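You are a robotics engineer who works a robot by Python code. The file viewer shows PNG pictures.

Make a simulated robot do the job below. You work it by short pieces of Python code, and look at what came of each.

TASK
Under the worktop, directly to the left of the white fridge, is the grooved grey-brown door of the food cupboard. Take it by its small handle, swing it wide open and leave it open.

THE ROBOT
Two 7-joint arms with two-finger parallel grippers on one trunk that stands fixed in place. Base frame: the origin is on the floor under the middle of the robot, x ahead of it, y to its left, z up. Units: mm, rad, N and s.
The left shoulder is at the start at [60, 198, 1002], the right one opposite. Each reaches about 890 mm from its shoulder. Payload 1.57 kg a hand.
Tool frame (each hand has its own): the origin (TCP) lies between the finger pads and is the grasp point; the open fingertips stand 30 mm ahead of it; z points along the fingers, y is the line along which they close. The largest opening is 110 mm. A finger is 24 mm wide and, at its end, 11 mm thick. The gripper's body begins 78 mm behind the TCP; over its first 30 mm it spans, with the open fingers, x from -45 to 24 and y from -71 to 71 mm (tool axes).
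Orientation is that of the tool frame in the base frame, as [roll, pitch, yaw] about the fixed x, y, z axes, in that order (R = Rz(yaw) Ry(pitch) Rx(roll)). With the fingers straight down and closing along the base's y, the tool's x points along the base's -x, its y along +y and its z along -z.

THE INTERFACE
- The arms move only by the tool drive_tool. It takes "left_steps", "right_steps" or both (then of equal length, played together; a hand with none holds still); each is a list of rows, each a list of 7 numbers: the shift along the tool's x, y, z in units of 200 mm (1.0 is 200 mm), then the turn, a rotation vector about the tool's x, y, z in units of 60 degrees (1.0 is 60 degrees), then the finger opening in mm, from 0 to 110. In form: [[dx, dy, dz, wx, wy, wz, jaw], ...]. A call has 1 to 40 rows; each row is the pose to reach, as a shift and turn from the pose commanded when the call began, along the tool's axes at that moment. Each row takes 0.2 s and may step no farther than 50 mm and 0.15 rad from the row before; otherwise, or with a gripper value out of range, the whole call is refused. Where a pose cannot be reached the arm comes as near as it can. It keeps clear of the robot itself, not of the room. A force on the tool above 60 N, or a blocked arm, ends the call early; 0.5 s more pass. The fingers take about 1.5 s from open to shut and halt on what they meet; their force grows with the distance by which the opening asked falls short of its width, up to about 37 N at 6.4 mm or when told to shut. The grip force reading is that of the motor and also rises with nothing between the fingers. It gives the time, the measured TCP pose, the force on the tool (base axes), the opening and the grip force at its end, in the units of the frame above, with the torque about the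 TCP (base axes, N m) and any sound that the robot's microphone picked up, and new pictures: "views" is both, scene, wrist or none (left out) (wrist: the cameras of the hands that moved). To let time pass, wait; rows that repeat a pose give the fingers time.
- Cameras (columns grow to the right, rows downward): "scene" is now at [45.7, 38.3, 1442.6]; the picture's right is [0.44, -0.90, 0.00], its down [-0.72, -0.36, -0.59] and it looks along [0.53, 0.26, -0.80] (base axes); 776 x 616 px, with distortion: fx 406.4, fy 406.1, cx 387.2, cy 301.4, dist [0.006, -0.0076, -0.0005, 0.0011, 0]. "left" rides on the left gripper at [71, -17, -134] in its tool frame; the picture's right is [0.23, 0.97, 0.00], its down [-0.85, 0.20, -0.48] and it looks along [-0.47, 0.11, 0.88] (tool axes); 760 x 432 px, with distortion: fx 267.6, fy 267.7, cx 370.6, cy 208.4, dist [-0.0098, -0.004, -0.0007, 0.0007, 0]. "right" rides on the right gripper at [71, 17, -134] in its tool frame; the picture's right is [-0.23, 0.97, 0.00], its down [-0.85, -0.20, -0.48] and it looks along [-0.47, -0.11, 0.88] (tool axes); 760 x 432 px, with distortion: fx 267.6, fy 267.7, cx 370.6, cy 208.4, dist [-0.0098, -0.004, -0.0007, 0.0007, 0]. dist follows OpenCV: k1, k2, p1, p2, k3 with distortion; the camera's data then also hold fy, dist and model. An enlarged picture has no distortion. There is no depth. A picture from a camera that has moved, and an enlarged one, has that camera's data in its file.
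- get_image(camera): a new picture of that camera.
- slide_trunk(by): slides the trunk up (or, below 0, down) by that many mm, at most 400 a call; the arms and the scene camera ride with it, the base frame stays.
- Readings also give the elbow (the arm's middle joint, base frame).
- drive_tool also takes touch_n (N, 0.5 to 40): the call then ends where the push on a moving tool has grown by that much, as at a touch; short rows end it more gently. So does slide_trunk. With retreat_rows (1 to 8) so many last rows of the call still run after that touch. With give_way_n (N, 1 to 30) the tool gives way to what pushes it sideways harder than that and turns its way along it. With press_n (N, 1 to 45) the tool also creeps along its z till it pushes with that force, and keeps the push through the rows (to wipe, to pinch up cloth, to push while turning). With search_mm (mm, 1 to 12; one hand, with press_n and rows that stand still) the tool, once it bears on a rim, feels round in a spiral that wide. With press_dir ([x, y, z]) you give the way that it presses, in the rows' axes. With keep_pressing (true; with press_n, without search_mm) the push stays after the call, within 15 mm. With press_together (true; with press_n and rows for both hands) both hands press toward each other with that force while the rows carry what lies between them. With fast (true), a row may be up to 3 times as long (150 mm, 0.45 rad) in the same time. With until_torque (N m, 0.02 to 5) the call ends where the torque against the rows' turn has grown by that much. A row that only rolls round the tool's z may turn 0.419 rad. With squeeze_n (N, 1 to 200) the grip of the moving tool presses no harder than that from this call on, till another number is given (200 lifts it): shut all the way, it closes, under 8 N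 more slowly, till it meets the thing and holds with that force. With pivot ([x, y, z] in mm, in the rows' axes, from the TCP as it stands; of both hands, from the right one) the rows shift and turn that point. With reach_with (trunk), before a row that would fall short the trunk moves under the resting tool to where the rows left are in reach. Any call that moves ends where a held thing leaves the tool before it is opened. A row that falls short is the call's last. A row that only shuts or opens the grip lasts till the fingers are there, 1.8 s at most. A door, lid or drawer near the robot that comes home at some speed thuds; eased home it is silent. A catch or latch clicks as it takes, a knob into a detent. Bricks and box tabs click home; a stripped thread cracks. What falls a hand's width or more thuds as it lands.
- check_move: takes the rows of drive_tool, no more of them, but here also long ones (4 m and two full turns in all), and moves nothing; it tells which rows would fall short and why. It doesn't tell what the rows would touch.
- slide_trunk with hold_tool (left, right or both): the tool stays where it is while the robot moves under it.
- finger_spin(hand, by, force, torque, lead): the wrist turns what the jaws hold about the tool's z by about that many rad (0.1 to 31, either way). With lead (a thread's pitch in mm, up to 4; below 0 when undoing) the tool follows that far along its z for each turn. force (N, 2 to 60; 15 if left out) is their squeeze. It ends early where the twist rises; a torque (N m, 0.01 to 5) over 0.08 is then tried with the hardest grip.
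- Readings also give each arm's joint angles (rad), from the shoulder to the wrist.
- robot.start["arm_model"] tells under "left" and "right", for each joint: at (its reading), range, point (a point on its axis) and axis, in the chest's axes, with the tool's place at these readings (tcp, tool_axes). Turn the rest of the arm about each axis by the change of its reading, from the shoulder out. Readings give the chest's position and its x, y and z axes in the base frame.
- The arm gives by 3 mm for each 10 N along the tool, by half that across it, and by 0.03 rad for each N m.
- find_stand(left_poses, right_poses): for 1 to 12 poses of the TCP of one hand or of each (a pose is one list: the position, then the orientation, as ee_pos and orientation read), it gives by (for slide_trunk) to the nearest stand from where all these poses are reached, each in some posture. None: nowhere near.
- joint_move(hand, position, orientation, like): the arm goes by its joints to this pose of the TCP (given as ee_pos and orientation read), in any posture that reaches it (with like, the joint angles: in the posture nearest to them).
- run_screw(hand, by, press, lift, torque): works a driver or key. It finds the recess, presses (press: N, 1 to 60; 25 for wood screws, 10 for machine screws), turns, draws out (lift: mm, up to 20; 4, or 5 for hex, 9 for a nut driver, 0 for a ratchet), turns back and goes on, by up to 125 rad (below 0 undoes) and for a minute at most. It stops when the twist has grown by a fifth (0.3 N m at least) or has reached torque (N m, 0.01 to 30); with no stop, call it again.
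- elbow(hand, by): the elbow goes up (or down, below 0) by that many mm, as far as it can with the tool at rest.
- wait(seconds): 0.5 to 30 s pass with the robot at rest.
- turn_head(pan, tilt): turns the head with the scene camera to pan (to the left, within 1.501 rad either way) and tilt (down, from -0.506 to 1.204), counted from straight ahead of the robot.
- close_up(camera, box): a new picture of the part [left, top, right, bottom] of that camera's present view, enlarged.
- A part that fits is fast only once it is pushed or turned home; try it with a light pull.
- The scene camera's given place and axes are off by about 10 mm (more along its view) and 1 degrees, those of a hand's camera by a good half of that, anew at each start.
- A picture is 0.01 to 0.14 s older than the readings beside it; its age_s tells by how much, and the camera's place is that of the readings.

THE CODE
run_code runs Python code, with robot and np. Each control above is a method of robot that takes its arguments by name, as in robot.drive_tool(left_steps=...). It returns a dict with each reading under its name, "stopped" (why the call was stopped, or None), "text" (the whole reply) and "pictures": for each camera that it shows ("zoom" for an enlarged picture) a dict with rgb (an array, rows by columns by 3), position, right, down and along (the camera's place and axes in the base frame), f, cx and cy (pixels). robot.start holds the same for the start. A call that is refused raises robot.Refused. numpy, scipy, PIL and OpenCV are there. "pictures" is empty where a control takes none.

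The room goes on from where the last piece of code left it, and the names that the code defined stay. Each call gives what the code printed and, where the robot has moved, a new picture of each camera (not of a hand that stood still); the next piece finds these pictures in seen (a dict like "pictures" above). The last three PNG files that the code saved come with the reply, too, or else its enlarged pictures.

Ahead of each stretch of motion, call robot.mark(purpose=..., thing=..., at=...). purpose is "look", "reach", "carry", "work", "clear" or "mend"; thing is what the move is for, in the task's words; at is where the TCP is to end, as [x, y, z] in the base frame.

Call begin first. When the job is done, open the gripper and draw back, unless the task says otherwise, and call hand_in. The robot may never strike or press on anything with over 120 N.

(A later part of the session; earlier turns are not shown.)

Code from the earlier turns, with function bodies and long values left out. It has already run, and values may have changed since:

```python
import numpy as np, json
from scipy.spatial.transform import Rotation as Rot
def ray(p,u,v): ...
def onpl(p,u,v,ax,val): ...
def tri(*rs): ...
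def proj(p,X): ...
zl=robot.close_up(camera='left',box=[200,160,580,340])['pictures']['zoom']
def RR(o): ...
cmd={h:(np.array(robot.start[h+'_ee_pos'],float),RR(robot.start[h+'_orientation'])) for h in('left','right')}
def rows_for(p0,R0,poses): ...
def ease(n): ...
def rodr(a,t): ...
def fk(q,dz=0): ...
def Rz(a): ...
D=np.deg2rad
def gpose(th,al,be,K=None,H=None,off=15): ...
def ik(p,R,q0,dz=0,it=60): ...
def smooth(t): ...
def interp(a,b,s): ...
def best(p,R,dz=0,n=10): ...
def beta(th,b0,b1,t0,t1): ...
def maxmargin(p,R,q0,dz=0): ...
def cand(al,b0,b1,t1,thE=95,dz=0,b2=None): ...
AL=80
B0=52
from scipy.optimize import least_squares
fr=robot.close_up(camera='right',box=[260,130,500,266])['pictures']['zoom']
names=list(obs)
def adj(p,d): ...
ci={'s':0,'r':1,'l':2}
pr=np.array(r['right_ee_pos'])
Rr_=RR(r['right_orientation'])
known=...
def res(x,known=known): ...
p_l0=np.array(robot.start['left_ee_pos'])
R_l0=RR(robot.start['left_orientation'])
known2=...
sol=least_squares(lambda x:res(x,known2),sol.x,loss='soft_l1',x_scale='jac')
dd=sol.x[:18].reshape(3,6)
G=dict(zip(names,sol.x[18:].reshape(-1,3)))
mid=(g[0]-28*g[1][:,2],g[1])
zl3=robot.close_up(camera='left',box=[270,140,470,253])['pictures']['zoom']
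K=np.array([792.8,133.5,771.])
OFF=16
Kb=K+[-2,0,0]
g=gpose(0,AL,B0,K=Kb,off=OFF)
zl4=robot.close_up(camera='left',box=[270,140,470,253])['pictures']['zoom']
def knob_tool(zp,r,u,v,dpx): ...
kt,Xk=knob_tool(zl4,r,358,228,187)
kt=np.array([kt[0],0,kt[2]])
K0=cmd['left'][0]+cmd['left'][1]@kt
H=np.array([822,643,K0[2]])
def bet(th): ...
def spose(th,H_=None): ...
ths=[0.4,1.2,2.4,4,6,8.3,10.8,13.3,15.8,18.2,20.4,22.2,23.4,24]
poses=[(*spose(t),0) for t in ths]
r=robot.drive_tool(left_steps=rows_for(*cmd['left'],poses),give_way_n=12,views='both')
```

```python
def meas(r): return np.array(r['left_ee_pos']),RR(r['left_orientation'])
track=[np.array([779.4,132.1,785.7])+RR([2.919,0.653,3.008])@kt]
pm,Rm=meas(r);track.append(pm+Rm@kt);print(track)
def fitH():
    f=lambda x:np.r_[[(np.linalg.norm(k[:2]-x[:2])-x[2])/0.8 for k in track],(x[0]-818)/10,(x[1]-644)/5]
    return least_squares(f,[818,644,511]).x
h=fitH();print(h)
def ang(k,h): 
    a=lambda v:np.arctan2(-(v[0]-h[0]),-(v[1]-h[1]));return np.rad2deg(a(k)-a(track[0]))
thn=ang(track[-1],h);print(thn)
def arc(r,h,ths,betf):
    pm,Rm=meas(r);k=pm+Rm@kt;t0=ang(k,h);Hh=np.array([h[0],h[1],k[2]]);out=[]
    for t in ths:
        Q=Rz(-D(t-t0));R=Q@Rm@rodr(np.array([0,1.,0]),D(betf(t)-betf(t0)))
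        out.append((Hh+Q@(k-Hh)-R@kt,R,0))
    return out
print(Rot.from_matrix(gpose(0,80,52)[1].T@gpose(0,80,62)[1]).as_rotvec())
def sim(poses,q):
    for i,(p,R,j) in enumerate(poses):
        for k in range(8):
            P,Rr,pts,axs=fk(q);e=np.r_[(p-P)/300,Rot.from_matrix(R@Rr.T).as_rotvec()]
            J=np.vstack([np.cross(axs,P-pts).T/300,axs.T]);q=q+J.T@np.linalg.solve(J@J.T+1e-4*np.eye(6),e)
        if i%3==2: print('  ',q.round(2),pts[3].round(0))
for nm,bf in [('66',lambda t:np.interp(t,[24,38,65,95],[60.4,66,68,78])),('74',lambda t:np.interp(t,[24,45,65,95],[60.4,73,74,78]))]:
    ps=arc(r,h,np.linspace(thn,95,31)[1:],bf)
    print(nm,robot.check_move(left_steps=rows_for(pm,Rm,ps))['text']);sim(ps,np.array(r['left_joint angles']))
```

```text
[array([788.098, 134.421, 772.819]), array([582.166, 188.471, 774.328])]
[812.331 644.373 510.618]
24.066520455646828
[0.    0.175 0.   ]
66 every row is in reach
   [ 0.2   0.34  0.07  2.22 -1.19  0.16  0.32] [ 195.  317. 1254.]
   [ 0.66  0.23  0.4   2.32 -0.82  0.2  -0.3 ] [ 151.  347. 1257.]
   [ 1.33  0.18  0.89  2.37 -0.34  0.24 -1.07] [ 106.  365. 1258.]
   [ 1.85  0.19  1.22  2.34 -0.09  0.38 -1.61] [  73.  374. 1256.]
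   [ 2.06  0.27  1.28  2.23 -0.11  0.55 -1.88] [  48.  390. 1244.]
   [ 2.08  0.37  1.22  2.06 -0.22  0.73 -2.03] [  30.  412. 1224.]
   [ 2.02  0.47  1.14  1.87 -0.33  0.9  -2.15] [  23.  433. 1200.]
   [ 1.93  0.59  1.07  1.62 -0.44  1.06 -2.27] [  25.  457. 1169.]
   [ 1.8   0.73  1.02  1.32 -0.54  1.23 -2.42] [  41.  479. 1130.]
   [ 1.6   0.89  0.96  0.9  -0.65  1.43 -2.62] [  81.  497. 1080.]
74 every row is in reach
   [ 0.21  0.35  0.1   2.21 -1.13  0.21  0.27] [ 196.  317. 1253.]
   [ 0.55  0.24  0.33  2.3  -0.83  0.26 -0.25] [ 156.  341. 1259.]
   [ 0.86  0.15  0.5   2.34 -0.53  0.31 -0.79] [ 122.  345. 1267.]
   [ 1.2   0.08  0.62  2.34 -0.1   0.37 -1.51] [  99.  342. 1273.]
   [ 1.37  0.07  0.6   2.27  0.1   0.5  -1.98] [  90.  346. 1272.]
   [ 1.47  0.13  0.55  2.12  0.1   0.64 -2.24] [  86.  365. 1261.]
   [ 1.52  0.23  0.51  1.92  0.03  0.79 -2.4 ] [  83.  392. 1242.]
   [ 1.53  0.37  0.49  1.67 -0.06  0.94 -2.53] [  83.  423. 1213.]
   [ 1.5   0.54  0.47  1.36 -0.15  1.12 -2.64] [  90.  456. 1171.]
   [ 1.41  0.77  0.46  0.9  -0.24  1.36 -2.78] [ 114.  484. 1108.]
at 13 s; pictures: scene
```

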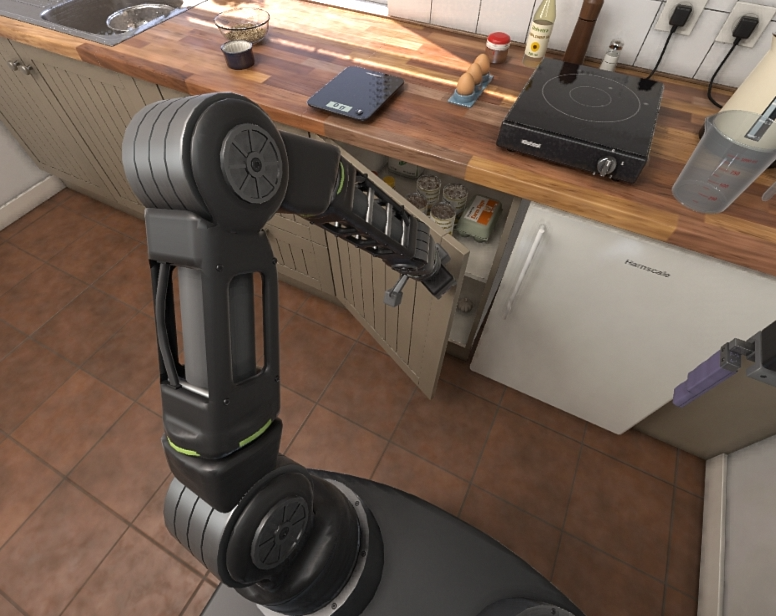

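```python
bf=lambda t:np.interp(t,[24,45,65,92],[60.4,71,73,77.5])
ps=arc(r,h,thn+(68-thn)*ease(21),bf)
rows=rows_for(pm,Rm,ps);print(robot.check_move(left_steps=rows)['text'])
r=robot.drive_tool(left_steps=rows,give_way_n=12,views='both'); print(r['stopped'],r['text'])
print('aim',ps[-1][0],Rot.from_matrix(ps[-1][1]).as_euler('xyz'))
pm,Rm=meas(r);track.append(pm+Rm@kt);h=fitH();thn=ang(track[-1],h);print(track,h,thn)
zl6=robot.close_up(camera='left',box=[270,140,470,253])['pictures']['zoom']
```

```text
every row is in reach
None time: 17.8
left_ee_pos: [327.1, 479.6, 791.0]
left_orientation: [2.965, 0.282, 1.899]
left_contact_force: [6.7, 0.7, -1.3]
left_ft_torque: [0.04, 0.09, -0.29]
left_grip_width: 31.5
left_finger_force: 37.3
left_joint angles: [1.496, 0.145, 0.548, 2.079, 0.093, 0.679, -2.29]
left_elbow: [84.6, 370.1, 1257.7]
right_ee_pos: [399.9, -247.2, 988.7]
right_orientation: [-3.14, -0.002, -3.141]
right_contact_force: [0.3, 0.3, 0.3]
right_ft_torque: [0.01, 0.01, -0.03]
right_grip_width: 109.9
right_finger_force: 0.0
right_joint angles: [-0.574, -0.087, -0.452, 1.981, -0.4, 1.307, 0.244]
right_elbow: [75.3, -315.7, 1289.1]
left joints allow a turn about the tool's z of: [0.698, -5.411]
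trunk travel left (down, up): [-450.0, 140.0]
chest position: [1.0, 0.2, 1001.5]
chest axes: [[1.0, -0.0001, -0.0014], [0.0001, 1.0, -0.0008], [0.0014, 0.0008, 1.0]]
head pan, tilt: [0.461, 0.932]
aim [326.6  477.96 789.45] [2.964 0.292 1.896]
[array([788.098, 134.421, 772.819]), array([582.166, 188.471, 774.328]), array([330.71 , 477.538, 775.845])] [812.56  643.298 509.627] 68.26428317504876
at 18 s; pictures: scene, left, 082_zoom.png
```

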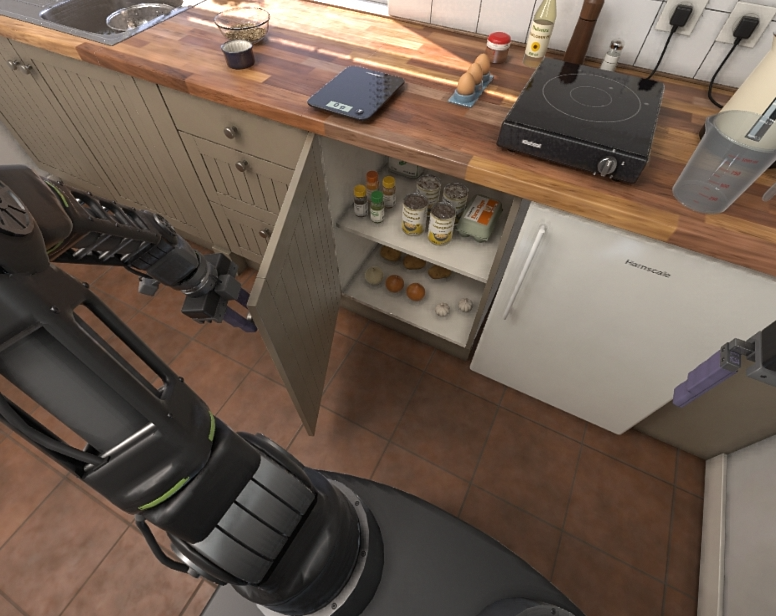

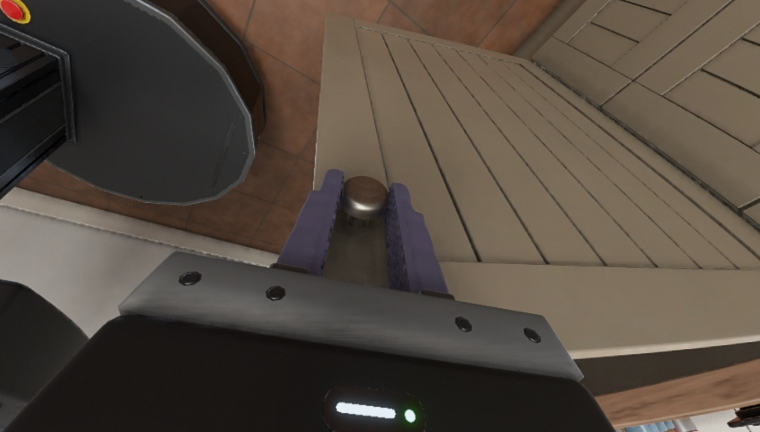

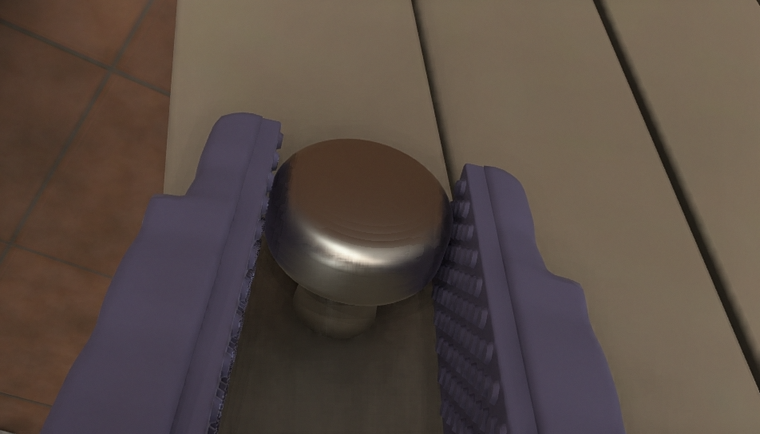

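```python
def retreat(p,R,dv,n=8):
    out=[]
    Rend=R@rodr(np.array([0,1.,0]),D(15))
    for s in ease(n):
        pp=p+np.array([dv[0]*s*s,dv[1]*(1-(1-s)**2),dv[2]*s])
        out.append((pp,interp((p,R),(p,Rend),smooth((s-0.2)/0.8))[1],70+40*smooth((s-0.3)/0.7)))
    return out
for thE,bE in [(92,77.5),(94,78),(96,79)]:
    bf=lambda t:np.interp(t,[65,thE],[73,bE])
    ps=arc(r,h,np.linspace(thn,thE,13)[1:],bf)
    print(thE,ps[-1][0],robot.check_move(left_steps=rows_for(pm,Rm,ps))['text'][:250])
    for dv in [(-60,50,150),(-100,40,150)]:
        print('   ',dv,robot.check_move(left_steps=rows_for(pm,Rm,ps+retreat(*ps[-1][:2],dv)))['text'][:250])
```

```text
92 [302.202 687.787 791.185] every row is in reach
    (-60, 50, 150) every row is in reach
    (-100, 40, 150) every row is in reach
94 [304.054 705.441 791.202] every row is in reach
    (-60, 50, 150) left hand would fall short: row 15 (row 15: joint 6 at its end (1 is at the shoulder); short by 10.0 mm and 0.0 rad; another posture of the arm reaches the last pose; with reach_with the robot looks for a place from which the rows are in reach)
    (-100, 40, 150) every row is in reach
96 [306.5   722.898 791.233] every row is in reach
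    (-60, 50, 150) left hand would fall short: row 14, 15, 16 (row 14: joint 6 at its end (1 is at the shoulder); short by 14.0 mm and 0.0 rad; another posture of the arm reaches the last pose; with reach_with the robot looks for a place from which the rows are in reac
    (-100, 40, 150) left hand would fall short: row 15 (row 15: joint 6 at its end (1 is at the shoulder); short by 25.0 mm and 0.017 rad; another posture of the arm reaches the last pose; with reach_with the robot looks for a place from which the rows are in reach)
at 18 s; pictures: scene
```

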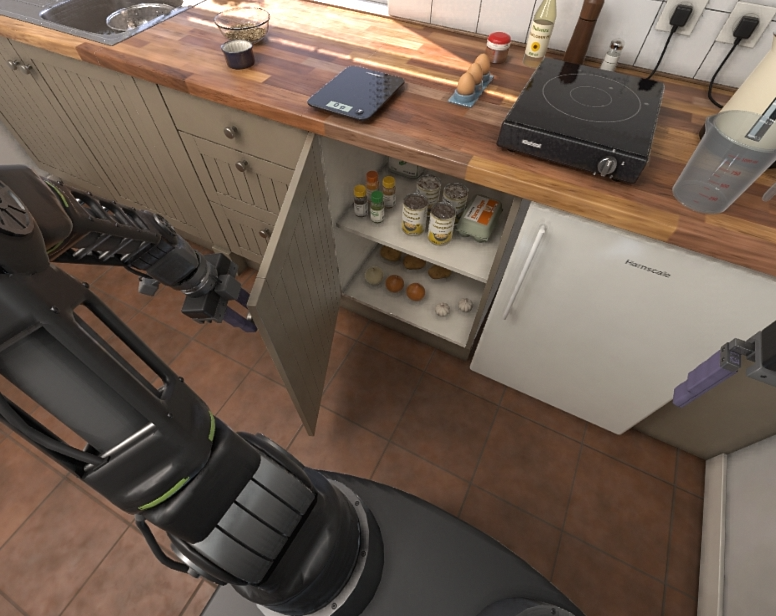

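```python
bf=lambda t:np.interp(t,[65,92],[73,77.5])
ps=arc(r,h,thn+(86-thn)*ease(10),bf)
r=robot.drive_tool(left_steps=rows_for(pm,Rm,ps),give_way_n=12); print(r['stopped'],r['text'][:330])
pm,Rm=meas(r);track.append(pm+Rm@kt);h=fitH();thn=ang(track[-1],h);print(h,thn)
if r['stopped'] is None and np.linalg.norm(r['left_contact_force'])<18 and r['left_grip_width']>28:
    ps=arc(r,h,np.linspace(thn,92,7)[1:],bf)
    r=robot.drive_tool(left_steps=rows_for(pm,Rm,ps),touch_n=10,views='both'); print(r['stopped'],r['text'][:330])
    pm,Rm=meas(r);track.append(pm+Rm@kt);thn=ang(track[-1],h);print(track[-1],thn)
zl7=robot.close_up(camera='left',box=[270,140,470,253])['pictures']['zoom']
```

```text
None time: 20.3
left_ee_pos: [299.5, 633.5, 790.6]
left_orientation: [2.967, 0.236, 1.599]
left_contact_force: [5.2, 0.1, 0.4]
left_ft_torque: [0.06, 0.12, -0.11]
left_grip_width: 31.5
left_finger_force: 36.7
left_joint angles: [1.501, 0.473, 0.461, 1.463, -0.11, 1.061, -2.611]
left_elbow: [88.4, 445.0, 1189.2]
right_ee_pos: [400.1, 
[813.207 644.495 510.891] 85.68686399860695
None time: 23.4
left_ee_pos: [300.2, 689.1, 791.6]
left_orientation: [2.968, 0.219, 1.497]
left_contact_force: [8.8, -0.1, -2.8]
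left_ft_torque: [0.04, 0.1, 0.06]
left_grip_width: 31.4
left_finger_force: 36.8
left_joint angles: [1.449, 0.642, 0.443, 1.134, -0.183, 1.234, -2.719]
left_elbow: [101.4, 469.2, 1142.0]
right_ee_pos: [400.1
[302.74  686.749 776.271] 91.91374787744509
at 23 s; pictures: scene, left, 096_zoom.png
```

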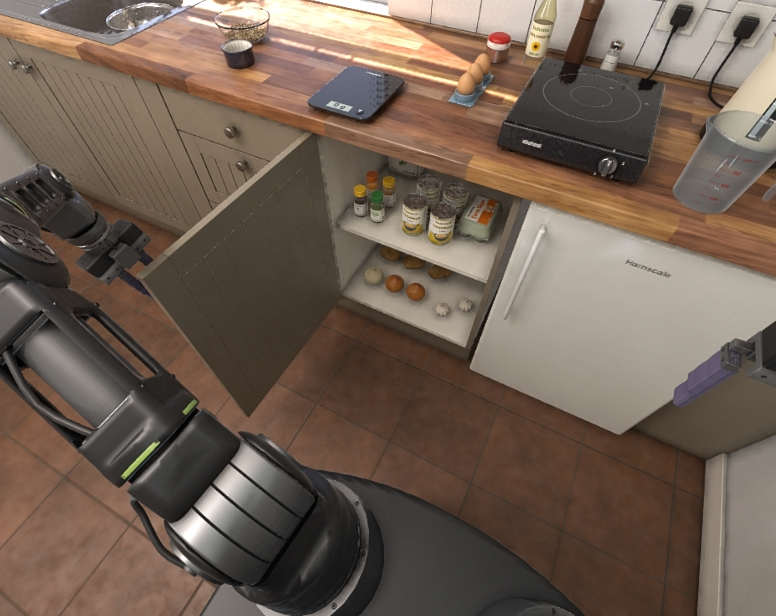

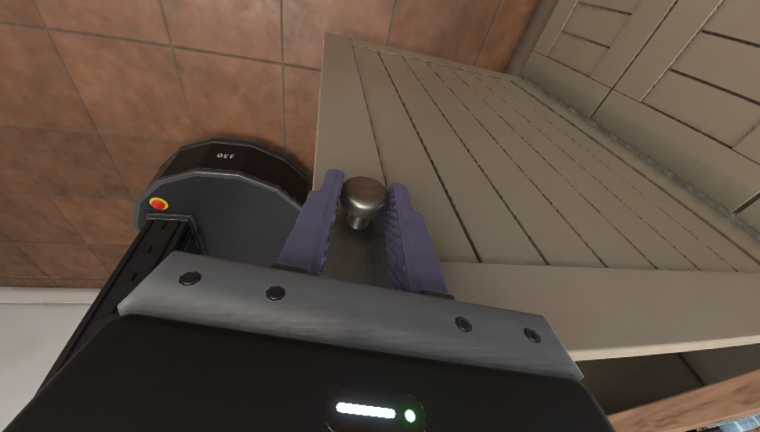

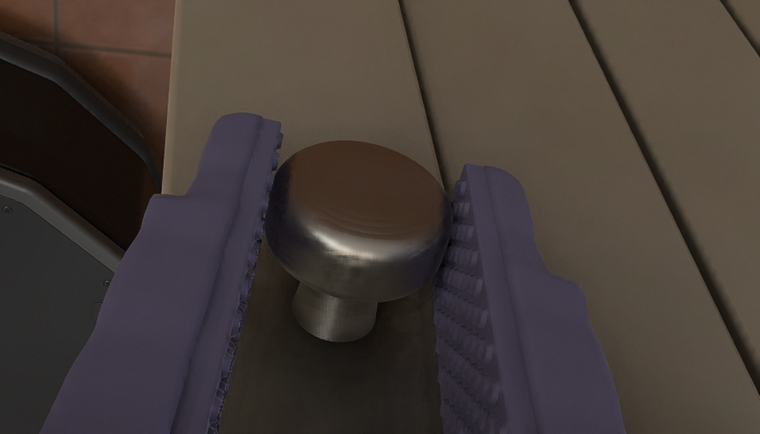

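```python
ps=[(pm,Rm,66)]+retreat(pm,Rm,(-100,45,160),n=9)
rows=rows_for(pm,Rm,ps);t=robot.check_move(left_steps=rows)['text'];print(t)
assert t.startswith('every')
robot.mark(purpose='clear',thing='small handle of the food cupboard door',at=ps[-1][0].round(0).tolist())
r=robot.drive_tool(left_steps=rows,views='both'); print(r['stopped'],r['text'][:330])
```

```text
every row is in reach
None time: 28.0
left_ee_pos: [199.5, 734.1, 951.1]
left_orientation: [2.972, -0.046, 1.542]
left_contact_force: [0.7, 0.2, -0.3]
left_ft_torque: [0.01, 0.0, -0.05]
left_grip_width: 109.2
left_finger_force: 0.1
left_joint angles: [1.676, 0.26, 0.429, 1.234, -0.054, 1.25, -2.909]
left_elbow: [62.6, 405.8, 1233.1]
right_ee_pos: [399.4,
at 28 s; pictures: scene, left
```

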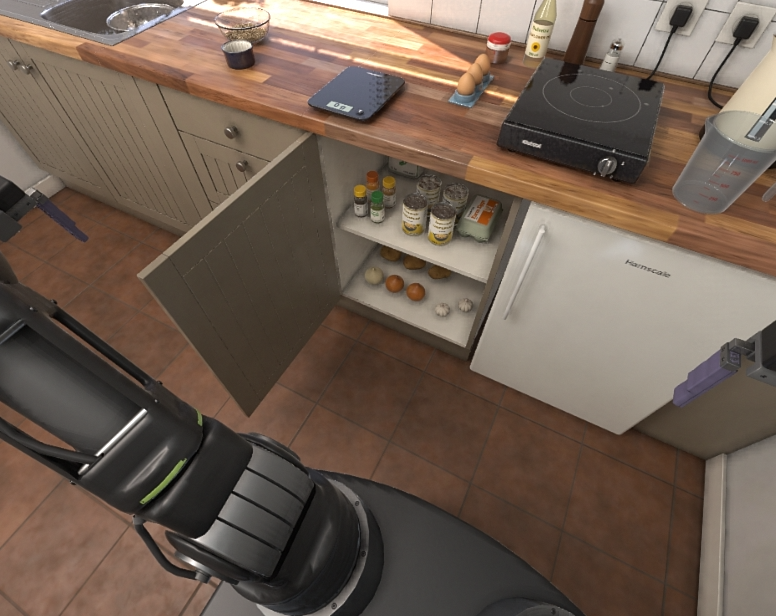

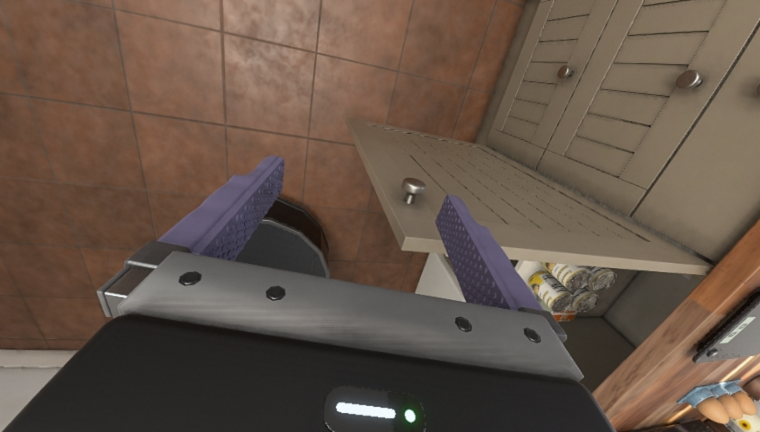

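```python
S=adj(seen['scene'],dd[0])
a=onpl(S,138,273,2,866);b=onpl(S,308,132,2,866);print(a,b,np.rad2deg(np.arctan2(-(a-b)[0],-(a-b)[1])))
a=onpl(S,248,416,2,165);b=onpl(S,341,300,2,165);print(a,b,np.rad2deg(np.arctan2(-(a-b)[0],-(a-b)[1])))
z=robot.close_up(camera='scene',box=[120,90,540,424])
```

```text
[278.106 651.424 866.   ] [796.872 634.144 866.   ] 91.90772375957846
[280.44  642.227 165.   ] [811.083 616.839 165.   ] 92.73916929581058
at 28 s; pictures: 101_zoom.png
```

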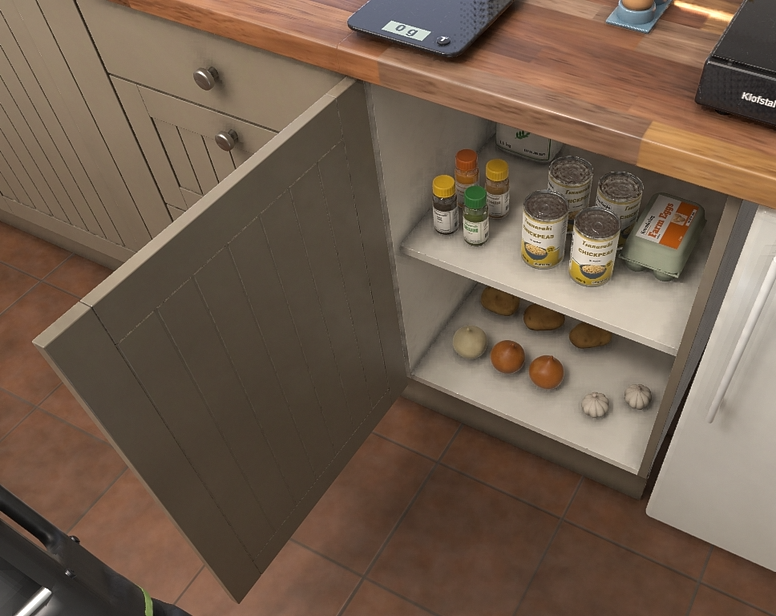

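Request:
hand_in()

```text
Handed in.
```

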